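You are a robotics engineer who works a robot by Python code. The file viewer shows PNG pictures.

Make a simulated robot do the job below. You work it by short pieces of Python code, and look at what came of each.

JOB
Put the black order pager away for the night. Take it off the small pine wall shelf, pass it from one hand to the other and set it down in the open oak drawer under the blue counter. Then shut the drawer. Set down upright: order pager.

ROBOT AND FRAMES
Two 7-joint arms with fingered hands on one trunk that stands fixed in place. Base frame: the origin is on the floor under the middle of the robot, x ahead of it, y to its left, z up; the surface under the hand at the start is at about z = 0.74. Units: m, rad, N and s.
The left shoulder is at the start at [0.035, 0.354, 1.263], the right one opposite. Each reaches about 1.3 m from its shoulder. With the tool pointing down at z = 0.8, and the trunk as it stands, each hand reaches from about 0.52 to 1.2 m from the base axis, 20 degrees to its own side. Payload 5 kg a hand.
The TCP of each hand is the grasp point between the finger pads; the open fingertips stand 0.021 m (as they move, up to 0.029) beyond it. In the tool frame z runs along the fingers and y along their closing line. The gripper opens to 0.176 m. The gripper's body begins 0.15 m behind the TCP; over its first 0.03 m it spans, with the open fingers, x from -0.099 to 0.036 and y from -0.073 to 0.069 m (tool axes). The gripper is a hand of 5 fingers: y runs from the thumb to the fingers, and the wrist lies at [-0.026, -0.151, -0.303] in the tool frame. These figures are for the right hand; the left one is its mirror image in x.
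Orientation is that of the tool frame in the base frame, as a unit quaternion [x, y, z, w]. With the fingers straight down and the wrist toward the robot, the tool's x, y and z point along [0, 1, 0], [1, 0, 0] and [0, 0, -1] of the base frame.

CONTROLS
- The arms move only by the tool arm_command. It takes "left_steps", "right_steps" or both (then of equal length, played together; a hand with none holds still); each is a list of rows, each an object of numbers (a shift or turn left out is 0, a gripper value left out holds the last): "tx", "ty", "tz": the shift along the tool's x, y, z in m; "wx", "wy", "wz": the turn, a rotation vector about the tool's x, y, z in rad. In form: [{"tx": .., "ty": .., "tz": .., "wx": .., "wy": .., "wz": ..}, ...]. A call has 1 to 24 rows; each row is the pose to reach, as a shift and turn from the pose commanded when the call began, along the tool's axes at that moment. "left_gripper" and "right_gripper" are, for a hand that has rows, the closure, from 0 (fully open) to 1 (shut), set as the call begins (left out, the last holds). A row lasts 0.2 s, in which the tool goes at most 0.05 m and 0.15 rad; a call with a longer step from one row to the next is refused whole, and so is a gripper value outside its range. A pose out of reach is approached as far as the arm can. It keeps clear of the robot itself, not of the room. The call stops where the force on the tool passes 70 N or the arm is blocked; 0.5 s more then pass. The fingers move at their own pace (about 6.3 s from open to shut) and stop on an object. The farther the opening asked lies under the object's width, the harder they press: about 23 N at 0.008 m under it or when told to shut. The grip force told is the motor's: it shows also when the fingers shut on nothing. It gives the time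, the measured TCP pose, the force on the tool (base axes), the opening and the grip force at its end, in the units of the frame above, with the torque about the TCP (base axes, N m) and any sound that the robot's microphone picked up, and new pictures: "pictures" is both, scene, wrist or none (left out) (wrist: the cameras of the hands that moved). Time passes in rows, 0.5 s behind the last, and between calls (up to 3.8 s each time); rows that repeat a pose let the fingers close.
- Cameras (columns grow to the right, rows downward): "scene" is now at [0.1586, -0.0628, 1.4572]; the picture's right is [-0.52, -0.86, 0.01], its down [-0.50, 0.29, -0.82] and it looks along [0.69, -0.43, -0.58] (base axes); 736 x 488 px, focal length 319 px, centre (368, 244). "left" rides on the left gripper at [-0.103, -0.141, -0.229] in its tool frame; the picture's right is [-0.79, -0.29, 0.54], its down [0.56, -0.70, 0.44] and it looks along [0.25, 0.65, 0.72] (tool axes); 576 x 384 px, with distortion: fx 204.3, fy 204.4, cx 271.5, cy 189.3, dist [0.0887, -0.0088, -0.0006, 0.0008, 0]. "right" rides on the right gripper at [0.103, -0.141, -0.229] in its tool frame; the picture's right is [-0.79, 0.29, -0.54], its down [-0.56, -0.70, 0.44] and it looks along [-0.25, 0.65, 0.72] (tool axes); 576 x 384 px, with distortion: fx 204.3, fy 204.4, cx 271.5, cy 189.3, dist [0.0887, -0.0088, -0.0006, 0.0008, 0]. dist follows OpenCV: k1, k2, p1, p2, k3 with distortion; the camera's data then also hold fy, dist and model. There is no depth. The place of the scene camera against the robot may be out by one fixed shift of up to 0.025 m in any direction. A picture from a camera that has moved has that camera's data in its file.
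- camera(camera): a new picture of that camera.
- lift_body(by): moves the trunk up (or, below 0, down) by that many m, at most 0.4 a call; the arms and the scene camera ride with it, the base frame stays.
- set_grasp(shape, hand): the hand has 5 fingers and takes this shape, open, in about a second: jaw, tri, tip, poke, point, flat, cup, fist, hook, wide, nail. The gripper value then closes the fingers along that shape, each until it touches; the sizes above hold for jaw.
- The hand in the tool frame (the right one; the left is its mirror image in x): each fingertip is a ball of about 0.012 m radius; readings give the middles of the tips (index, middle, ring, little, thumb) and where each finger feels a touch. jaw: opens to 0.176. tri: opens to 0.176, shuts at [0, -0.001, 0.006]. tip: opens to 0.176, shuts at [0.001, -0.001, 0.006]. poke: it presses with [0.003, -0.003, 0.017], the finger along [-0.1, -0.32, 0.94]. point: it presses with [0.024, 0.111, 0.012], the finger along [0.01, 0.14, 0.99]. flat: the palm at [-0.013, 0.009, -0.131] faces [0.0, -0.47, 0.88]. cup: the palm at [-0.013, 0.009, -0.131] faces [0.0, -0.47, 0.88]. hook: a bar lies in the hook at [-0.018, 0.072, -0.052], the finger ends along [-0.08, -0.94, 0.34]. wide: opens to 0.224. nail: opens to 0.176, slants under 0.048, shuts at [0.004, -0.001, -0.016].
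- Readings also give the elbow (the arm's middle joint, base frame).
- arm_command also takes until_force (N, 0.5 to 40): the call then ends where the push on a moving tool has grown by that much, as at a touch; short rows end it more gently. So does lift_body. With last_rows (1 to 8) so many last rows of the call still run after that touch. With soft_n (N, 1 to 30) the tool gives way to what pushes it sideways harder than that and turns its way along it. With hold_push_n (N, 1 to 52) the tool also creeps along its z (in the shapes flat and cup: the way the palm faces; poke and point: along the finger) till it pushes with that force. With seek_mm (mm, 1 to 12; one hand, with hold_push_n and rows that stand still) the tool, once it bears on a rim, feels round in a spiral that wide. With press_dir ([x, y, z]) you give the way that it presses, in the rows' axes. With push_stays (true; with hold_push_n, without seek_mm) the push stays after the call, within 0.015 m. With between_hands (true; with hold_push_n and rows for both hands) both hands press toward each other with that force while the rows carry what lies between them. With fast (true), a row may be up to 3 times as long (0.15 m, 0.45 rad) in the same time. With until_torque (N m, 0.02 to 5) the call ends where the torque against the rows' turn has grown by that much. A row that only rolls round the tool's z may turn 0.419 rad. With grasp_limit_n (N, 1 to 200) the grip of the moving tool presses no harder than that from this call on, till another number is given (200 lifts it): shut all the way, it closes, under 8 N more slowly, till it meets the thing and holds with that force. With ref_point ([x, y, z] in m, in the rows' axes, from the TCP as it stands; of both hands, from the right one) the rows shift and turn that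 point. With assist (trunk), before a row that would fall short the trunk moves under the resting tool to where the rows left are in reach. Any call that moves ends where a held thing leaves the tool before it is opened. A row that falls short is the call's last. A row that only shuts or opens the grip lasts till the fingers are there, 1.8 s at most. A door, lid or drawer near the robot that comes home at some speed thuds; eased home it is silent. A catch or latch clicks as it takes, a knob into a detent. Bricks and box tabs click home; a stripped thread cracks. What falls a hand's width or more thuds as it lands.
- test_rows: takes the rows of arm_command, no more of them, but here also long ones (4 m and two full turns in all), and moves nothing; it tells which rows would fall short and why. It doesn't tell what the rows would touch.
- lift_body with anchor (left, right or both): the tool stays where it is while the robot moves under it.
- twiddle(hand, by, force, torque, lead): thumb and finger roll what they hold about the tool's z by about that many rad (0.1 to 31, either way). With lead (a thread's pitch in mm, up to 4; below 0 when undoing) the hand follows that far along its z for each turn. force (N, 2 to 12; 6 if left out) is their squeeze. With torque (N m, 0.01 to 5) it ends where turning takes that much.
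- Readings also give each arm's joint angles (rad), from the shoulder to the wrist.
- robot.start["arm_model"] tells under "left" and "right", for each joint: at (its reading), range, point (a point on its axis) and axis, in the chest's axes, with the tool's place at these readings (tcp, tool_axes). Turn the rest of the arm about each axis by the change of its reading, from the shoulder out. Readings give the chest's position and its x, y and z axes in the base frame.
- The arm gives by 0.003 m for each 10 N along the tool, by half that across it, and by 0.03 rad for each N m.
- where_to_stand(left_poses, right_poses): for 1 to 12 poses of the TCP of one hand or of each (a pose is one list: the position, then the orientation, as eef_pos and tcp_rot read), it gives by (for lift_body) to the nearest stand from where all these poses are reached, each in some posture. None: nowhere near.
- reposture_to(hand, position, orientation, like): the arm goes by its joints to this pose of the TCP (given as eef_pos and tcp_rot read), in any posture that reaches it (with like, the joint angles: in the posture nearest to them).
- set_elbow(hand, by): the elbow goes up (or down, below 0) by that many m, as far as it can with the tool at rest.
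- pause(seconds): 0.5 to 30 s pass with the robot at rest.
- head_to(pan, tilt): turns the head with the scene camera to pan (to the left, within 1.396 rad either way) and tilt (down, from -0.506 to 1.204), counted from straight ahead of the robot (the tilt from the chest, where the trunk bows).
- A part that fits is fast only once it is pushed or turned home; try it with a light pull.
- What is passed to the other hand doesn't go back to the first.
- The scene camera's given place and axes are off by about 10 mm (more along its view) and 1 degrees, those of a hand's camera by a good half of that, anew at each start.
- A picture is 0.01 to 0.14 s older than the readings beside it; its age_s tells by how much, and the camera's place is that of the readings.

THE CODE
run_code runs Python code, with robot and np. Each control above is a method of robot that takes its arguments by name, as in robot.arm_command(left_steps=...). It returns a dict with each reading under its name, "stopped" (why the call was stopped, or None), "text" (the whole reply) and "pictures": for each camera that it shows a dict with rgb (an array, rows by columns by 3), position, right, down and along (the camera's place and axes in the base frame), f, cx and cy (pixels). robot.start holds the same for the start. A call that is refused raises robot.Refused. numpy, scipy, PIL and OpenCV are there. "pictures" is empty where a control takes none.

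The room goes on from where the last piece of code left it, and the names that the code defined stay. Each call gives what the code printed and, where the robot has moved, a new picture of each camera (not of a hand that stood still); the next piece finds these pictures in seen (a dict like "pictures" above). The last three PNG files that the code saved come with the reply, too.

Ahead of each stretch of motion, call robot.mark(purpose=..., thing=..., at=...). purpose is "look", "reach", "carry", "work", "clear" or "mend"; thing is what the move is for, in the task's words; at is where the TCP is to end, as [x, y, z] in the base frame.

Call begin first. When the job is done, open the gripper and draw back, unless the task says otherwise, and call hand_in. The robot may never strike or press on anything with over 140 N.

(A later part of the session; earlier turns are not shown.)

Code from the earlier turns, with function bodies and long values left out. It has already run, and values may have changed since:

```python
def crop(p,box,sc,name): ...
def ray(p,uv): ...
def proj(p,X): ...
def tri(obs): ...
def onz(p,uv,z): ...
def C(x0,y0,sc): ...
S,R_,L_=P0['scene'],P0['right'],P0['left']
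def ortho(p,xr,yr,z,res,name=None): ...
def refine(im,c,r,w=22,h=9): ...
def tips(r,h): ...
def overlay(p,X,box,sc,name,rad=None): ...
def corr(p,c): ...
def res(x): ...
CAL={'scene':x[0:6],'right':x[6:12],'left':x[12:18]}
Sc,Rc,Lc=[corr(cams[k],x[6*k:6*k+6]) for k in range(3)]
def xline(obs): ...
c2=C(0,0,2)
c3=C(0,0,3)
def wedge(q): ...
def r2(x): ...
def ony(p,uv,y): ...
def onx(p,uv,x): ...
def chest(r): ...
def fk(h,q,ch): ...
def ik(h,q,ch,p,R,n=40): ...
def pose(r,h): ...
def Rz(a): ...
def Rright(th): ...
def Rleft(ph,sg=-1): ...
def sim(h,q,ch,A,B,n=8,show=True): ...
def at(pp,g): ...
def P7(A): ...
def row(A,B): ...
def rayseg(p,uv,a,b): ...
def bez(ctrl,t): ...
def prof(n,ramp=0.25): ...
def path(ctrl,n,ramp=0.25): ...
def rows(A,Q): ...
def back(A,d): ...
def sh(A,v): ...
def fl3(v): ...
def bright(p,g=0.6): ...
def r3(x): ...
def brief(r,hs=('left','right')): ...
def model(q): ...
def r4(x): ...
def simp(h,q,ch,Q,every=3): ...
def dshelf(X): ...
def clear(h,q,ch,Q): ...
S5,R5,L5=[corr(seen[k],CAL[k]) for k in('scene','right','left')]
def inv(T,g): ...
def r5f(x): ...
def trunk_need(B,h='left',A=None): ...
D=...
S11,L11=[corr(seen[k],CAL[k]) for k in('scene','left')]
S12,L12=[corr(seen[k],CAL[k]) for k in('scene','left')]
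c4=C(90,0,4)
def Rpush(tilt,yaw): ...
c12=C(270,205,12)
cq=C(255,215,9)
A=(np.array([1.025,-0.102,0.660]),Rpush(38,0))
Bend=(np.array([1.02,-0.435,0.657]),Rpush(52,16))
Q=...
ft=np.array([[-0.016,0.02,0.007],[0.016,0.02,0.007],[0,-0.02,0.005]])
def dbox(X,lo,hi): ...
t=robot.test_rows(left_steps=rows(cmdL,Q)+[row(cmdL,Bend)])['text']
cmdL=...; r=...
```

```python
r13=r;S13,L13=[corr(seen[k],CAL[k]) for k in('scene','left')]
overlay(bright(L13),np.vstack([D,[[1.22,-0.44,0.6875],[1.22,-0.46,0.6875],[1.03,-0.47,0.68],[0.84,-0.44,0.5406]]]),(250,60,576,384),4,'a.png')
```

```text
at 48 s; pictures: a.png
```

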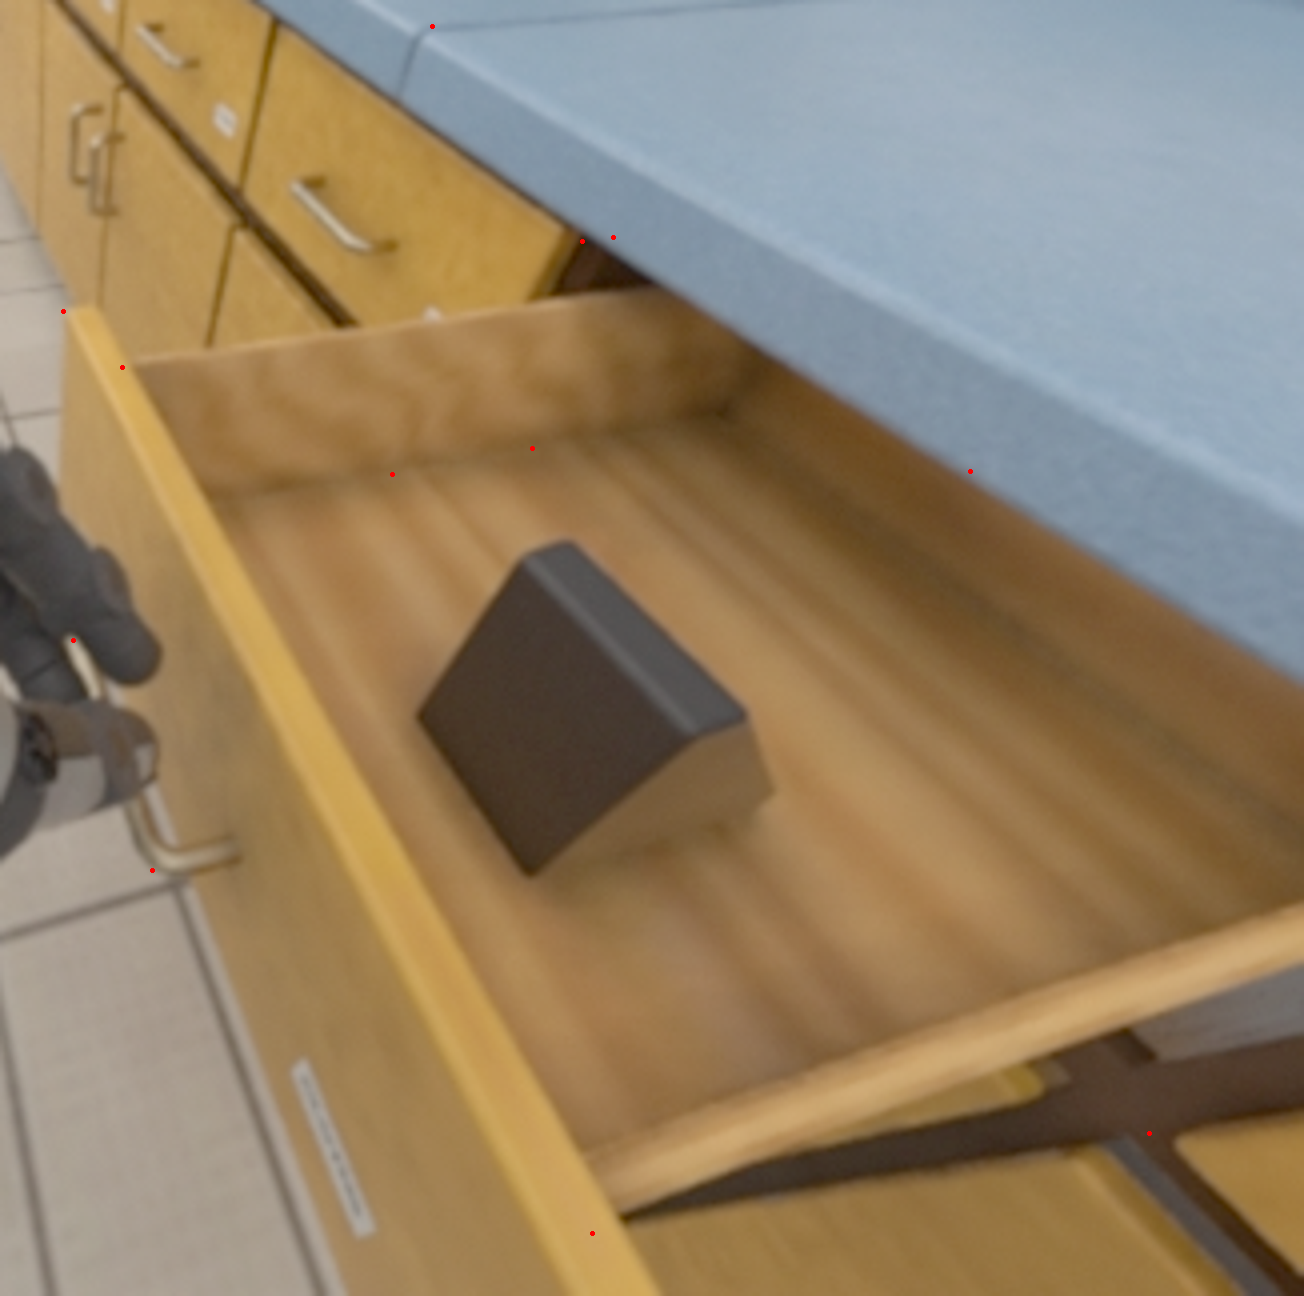

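```python
M=(np.array([1.021,-0.352,0.656]),Rpush(52,16))
robot.mark(purpose='work',thing='oak drawer',at=[1.021,-0.414,0.656])
r=robot.arm_command(left_steps=rows(cmdL,path([cmdL,M],20,0.35)));cmdL=M
brief(r,['left'])
L14=corr(robot.camera(camera='left')['pictures']['left'],CAL['left'])
crop(bright(L14,0.5),(230,100,450,330),5,'a.png')
```

```text
t 51.9 stopped None
time: 51.9
left_eef_pos: [1.0202, -0.3499, 0.6564]
left_tcp_rot: [0.541, 0.718, -0.262, 0.351]
left_wrist_force: [-1.2, 1.6, 1.1]
left_torque: [0.01, -0.06, 0.0]
left_opening: 0.0
left_grip_force: 3.1
left_shape: tri
left_fingertips: [[-0.0143, 0.0075, 0.0078], [0.0154, 0.0067, 0.0057], [0.0428, -0.0097, -0.107], [0.0642, -0.0121, -0.1168], [0.0004, -0.0109, 0.0053]]
left_touch: [[-0.017, 0.0043, 0.0153], -, -, -, -]
left_joint angles: [1.571, -0.133, -1.456, 1.002, 0.435, -0.745, 2.107]
left_elbow: [0.5614, 0.2538, 0.8577]
left joints allow a turn about the tool's z of: [1.396, -0.698]
trunk travel left (down, up): [-0.152, 0.649]
chest position: [0.0843, -0.0001, 0.9922]
chest axes: [[0.9567, 0.0, -0.2912], [0.0, 1.0, 0.0001], [0.2912, -0.0001, 0.9567]]
head pan, tilt: [-0.545, 0.606]
at 52 s; pictures: scene, left, a.png
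```

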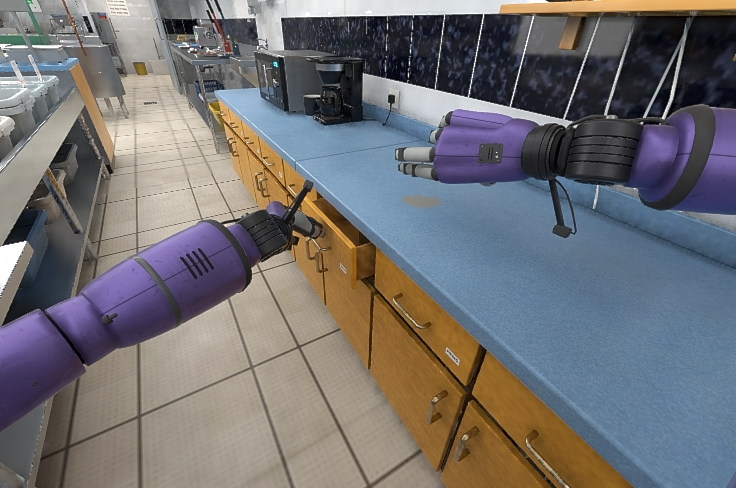

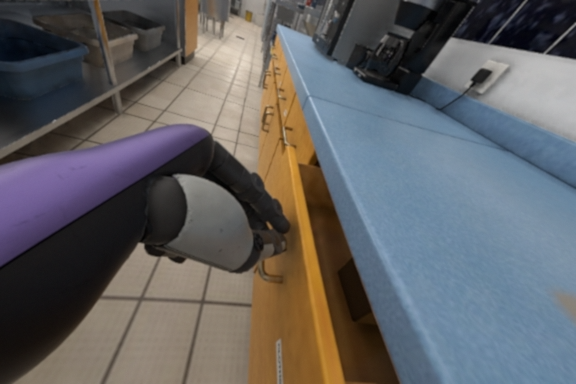

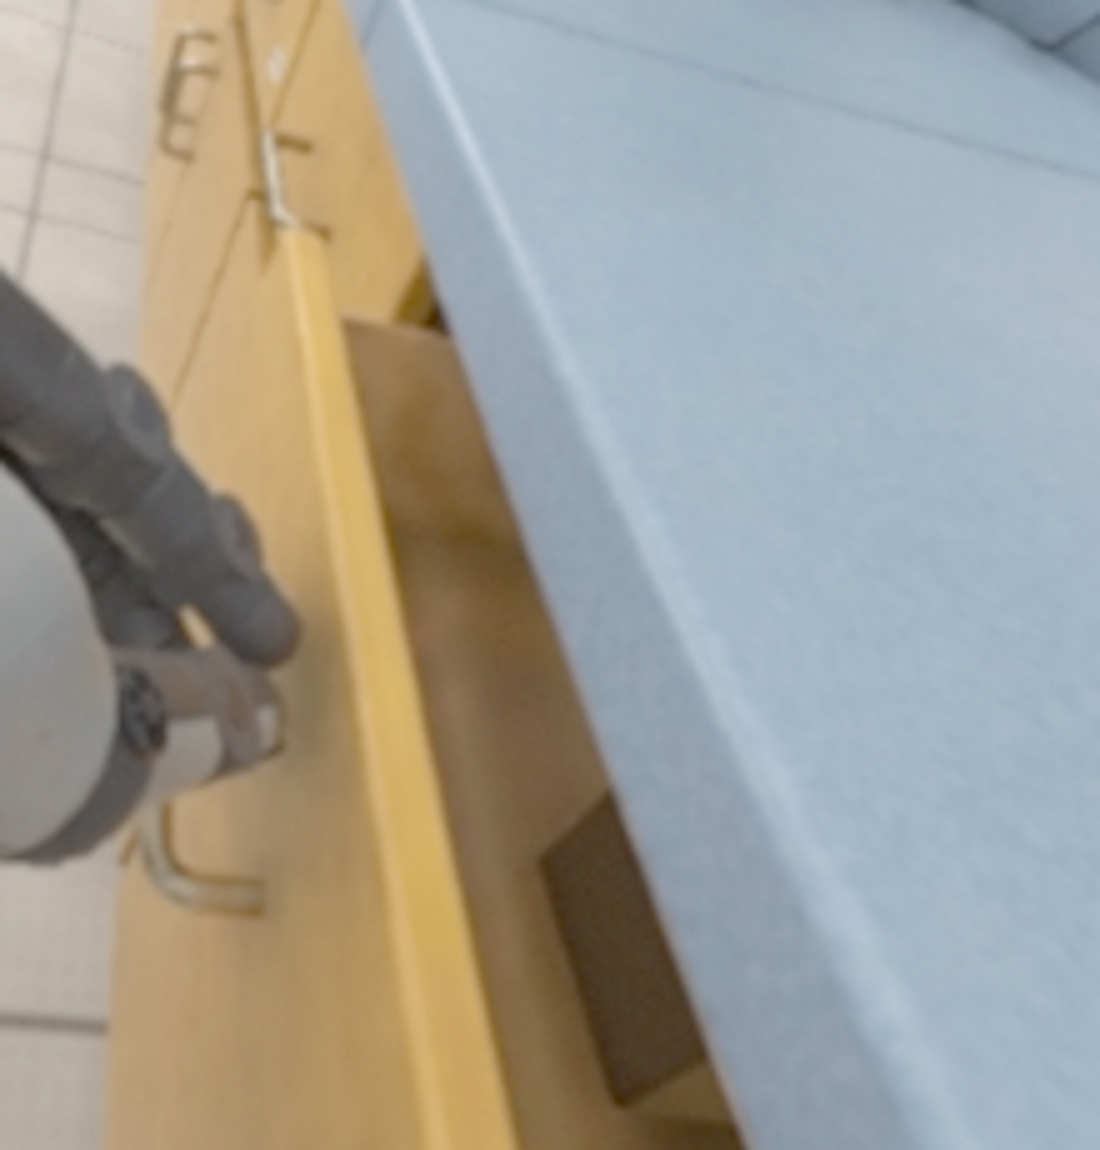

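```python
c5=C(230,100,5);cz=C(250,60,4)
a0=[onz(L13,cz(*u),0.56) for u in[(416,715),(531,878)]];a1=[onz(L14,c5(*u),0.56) for u in[(541,860),(621,1107)]]
f0=onz(L13,cz(68,312),0.6875);f1=onz(L14,c5(283,232),0.6875)
print(a0,a1,f0,f1)
slip=np.mean(a1,0)-np.mean(a0,0)-(f1-f0);print('slip',slip)
rw=rows(cmdL,[sh(cmdL,[0,-0.004*i,0]) for i in range(1,21)])
t=robot.test_rows(left_steps=rw)['text'];print(t)
if abs(slip[1])<0.012 and 'every row is in reach' in t:
    robot.mark(purpose='work',thing='oak drawer',at=[1.021,-0.414,0.656])
    r=robot.arm_command(left_steps=rw,until_force=10)
    brief(r,['left'])
```

```text
[array([ 1.0358, -0.2723,  0.56  ]), array([ 0.9587, -0.2752,  0.56  ])] [array([ 1.0342, -0.5092,  0.56  ]), array([ 0.9584, -0.5124,  0.56  ])] [ 1.2153 -0.1448  0.6875] [ 1.2137 -0.3784  0.6875]
slip [ 0.0006 -0.0034  0.    ]
every row is in reach
left fingertips at the last pose, as now bent (base frame): [[1.031, -0.442, 0.662], [1.026, -0.424, 0.639], [0.981, -0.327, 0.687], [0.973, -0.307, 0.677], [1.011, -0.437, 0.653]]
t 56.4 stopped stopped in row 20 (left hand): the force on the tool changed by as much as was asked; the commanded pose now lies on the row's line, as far along as the tool got
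time: 56.4
left_eef_pos: [1.0208, -0.417, 0.6566]
left_tcp_rot: [0.538, 0.72, -0.264, 0.351]
left_wrist_force: [-0.4, 0.6, 0.7]
left_torque: [-0.02, -0.04, 0.02]
left_opening: 0.0
left_grip_force: 2.9
left_shape: tri
left_fingertips: [[-0.0153, 0.0075, 0.0064], [0.0154, 0.0067, 0.0057], [0.0428, -0.0097, -0.107], [0.0642, -0.0121, -0.1168], [-0.0005, -0.0117, 0.0051]]
left_joint angles: [1.576, -0.307, -1.438, 0.761, 0.447, -0.688, 2.065]
left_elbow: [0.5397, 0.1691, 0.8668]
left joints allow a turn about the tool's z of: [1.047, -0.175]
trunk travel left (down, up): [-0.152, 0.649]
chest position: [0.0845, -0.0001, 0.9918]
chest axes: [[0.9565, 0.0, -0.2917], [0.0, 1.0, 0.0001], [0.2917, -0.0001, 0.9565]]
head pan, tilt: [-0.545, 0.606]
heard: thud
stopped in row 20 (left hand): the force on the tool changed by as much as was asked; the commanded pose now lies on the row's line, as far along as the tool got
at 56 s; pictures: scene, left
```

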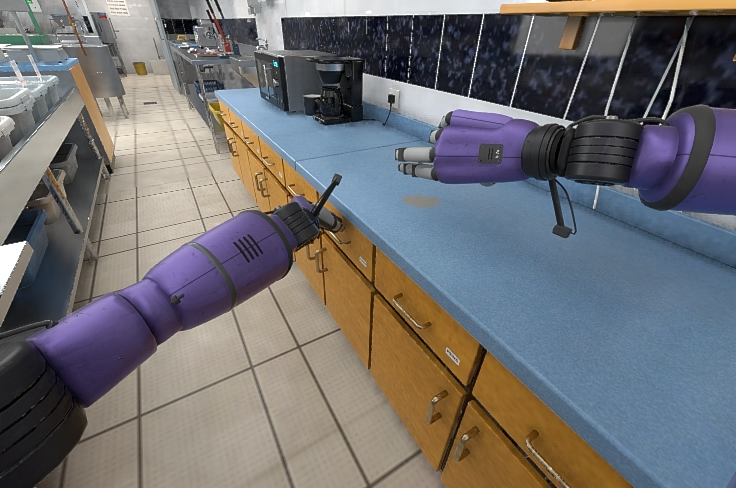

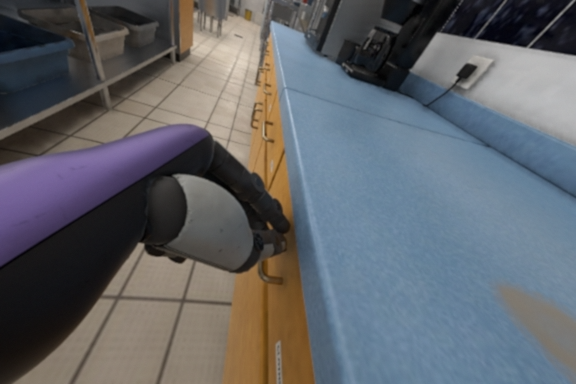

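```python
cmdL=(pose(r,'left')[0],M[1])
E=(np.array([0.98,-0.24,0.78]),Rpush(40,10))
robot.mark(purpose='clear',thing='oak drawer',at=fl3(E[0]))
r=robot.arm_command(left_steps=rows(cmdL,path([cmdL,sh(cmdL,[0,0.09,0.015]),E],12,0.3)),left_gripper=0.0);cmdL=E
brief(r)
S15=corr(robot.camera(camera='scene')['pictures']['scene'],CAL['scene'])
L15=corr(robot.camera(camera='left')['pictures']['left'],CAL['left'])
crop(bright(S15,0.8),(280,170,460,350),6,'a.png');crop(bright(L15,0.8),(220,60,460,384),4,'b.png')
```

```text
t 59.9 stopped None
time: 59.9
left_eef_pos: [0.9811, -0.2405, 0.7769]
left_tcp_rot: [0.604, 0.719, -0.22, 0.265]
left_wrist_force: [0.2, 0.8, 1.2]
left_torque: [0.04, 0.08, -0.04]
left_opening: 0.1684
left_grip_force: 0.0
left_shape: tri
left_fingertips: [[-0.0152, 0.0996, 0.0059], [0.0146, 0.1, 0.008], [0.0432, -0.0116, -0.0978], [0.0643, -0.0153, -0.1093], [0.0, -0.1021, 0.0037]]
left_joint angles: [1.819, 0.099, -1.496, 1.325, 0.843, -0.956, 1.841]
left_elbow: [0.5903, 0.3666, 0.9757]
right_eef_pos: [0.7872, -0.6005, 0.9039]
right_tcp_rot: [0.209, 0.781, -0.147, 0.57]
right_wrist_force: [0.7, -0.2, 0.1]
right_torque: [0.07, 0.02, 0.0]
right_opening: 0.1708
right_grip_force: 0.0
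right_shape: tri
right_fingertips: [[0.0148, 0.1002, 0.0058], [-0.0148, 0.1002, 0.0063], [-0.0429, -0.0122, -0.0975], [-0.0626, -0.0146, -0.1086], [-0.0002, -0.1021, 0.0042]]
right_joint angles: [1.189, 1.716, -0.859, 2.354, 0.503, -0.55, -0.14]
right_elbow: [0.0695, -0.852, 1.0349]
left joints allow a turn about the tool's z of: [0.873, -1.222]
trunk travel left (down, up): [-0.152, 0.649]
chest position: [0.0843, -0.0003, 0.9924]
chest axes: [[0.9567, 0.0001, -0.291], [0.0, 1.0, 0.0003], [0.291, -0.0003, 0.9567]]
head pan, tilt: [-0.545, 0.606]
at 60 s; pictures: scene, left, a.png, b.png
```

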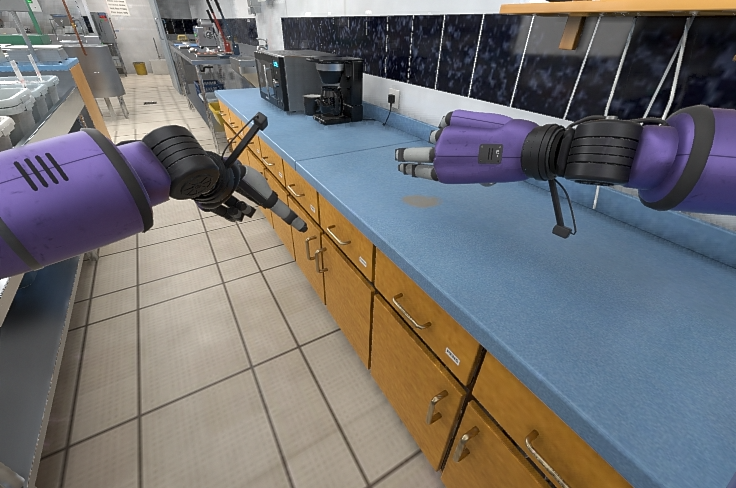

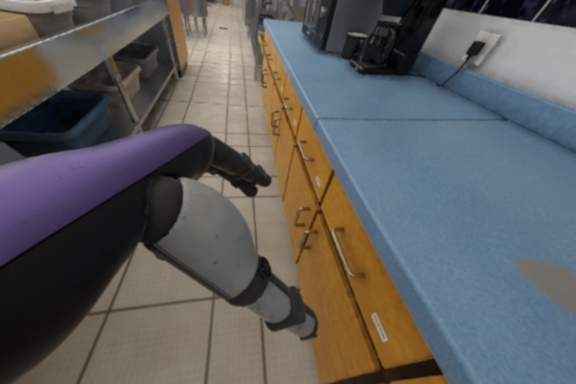

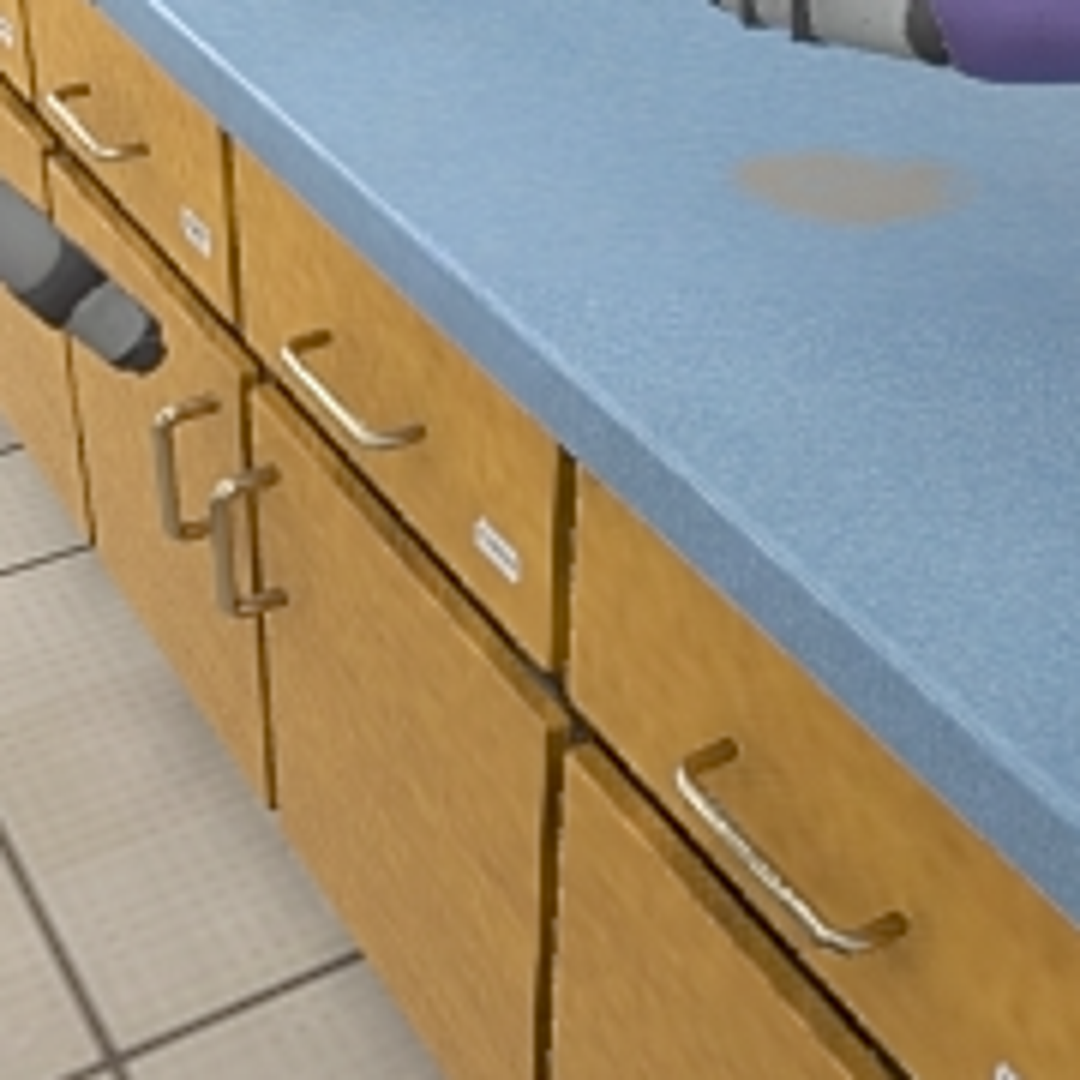

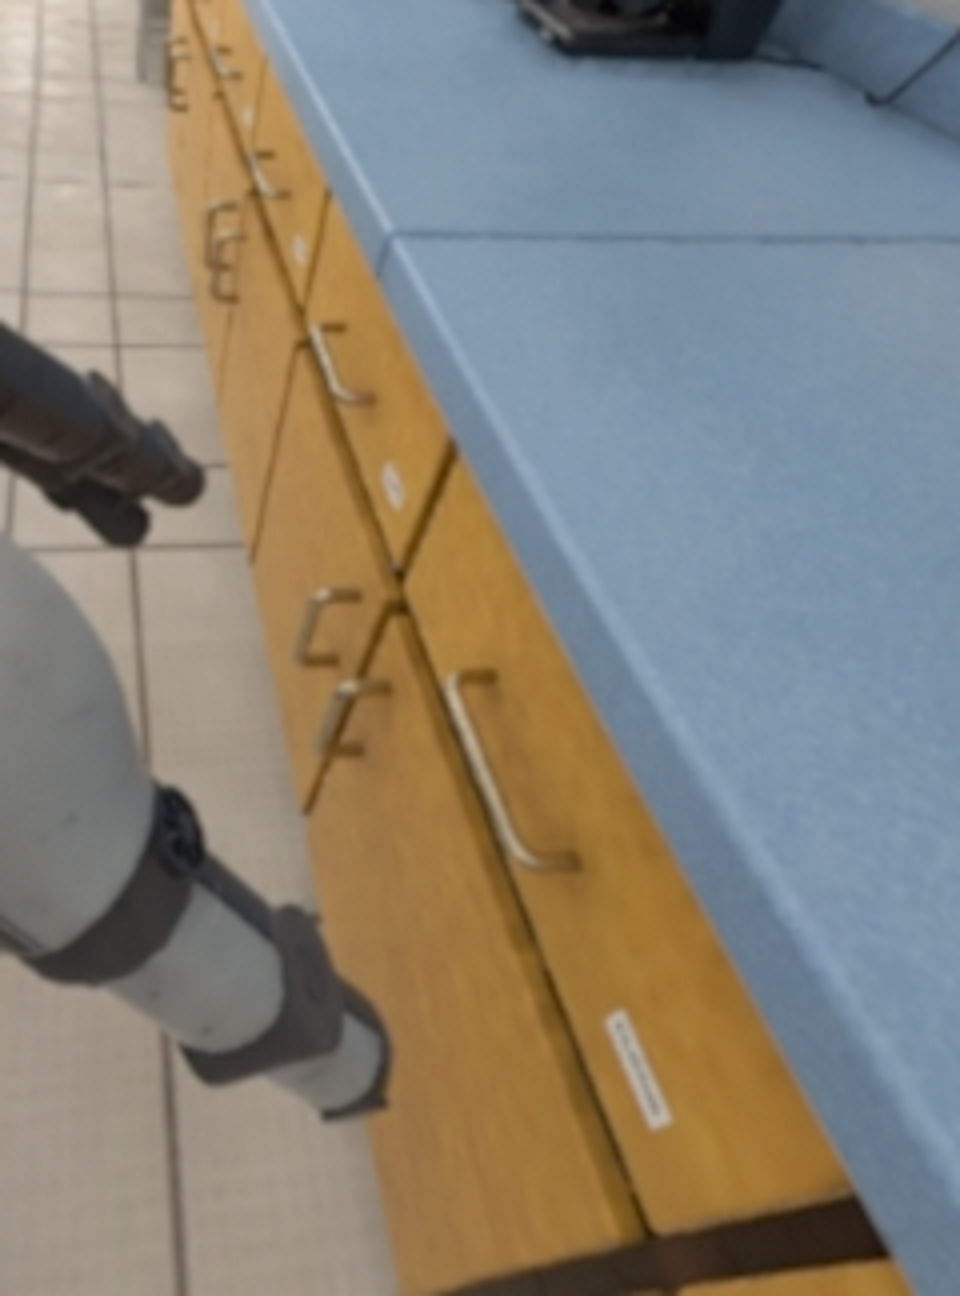

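Request:
hand_in()

```text
Handed in.
```

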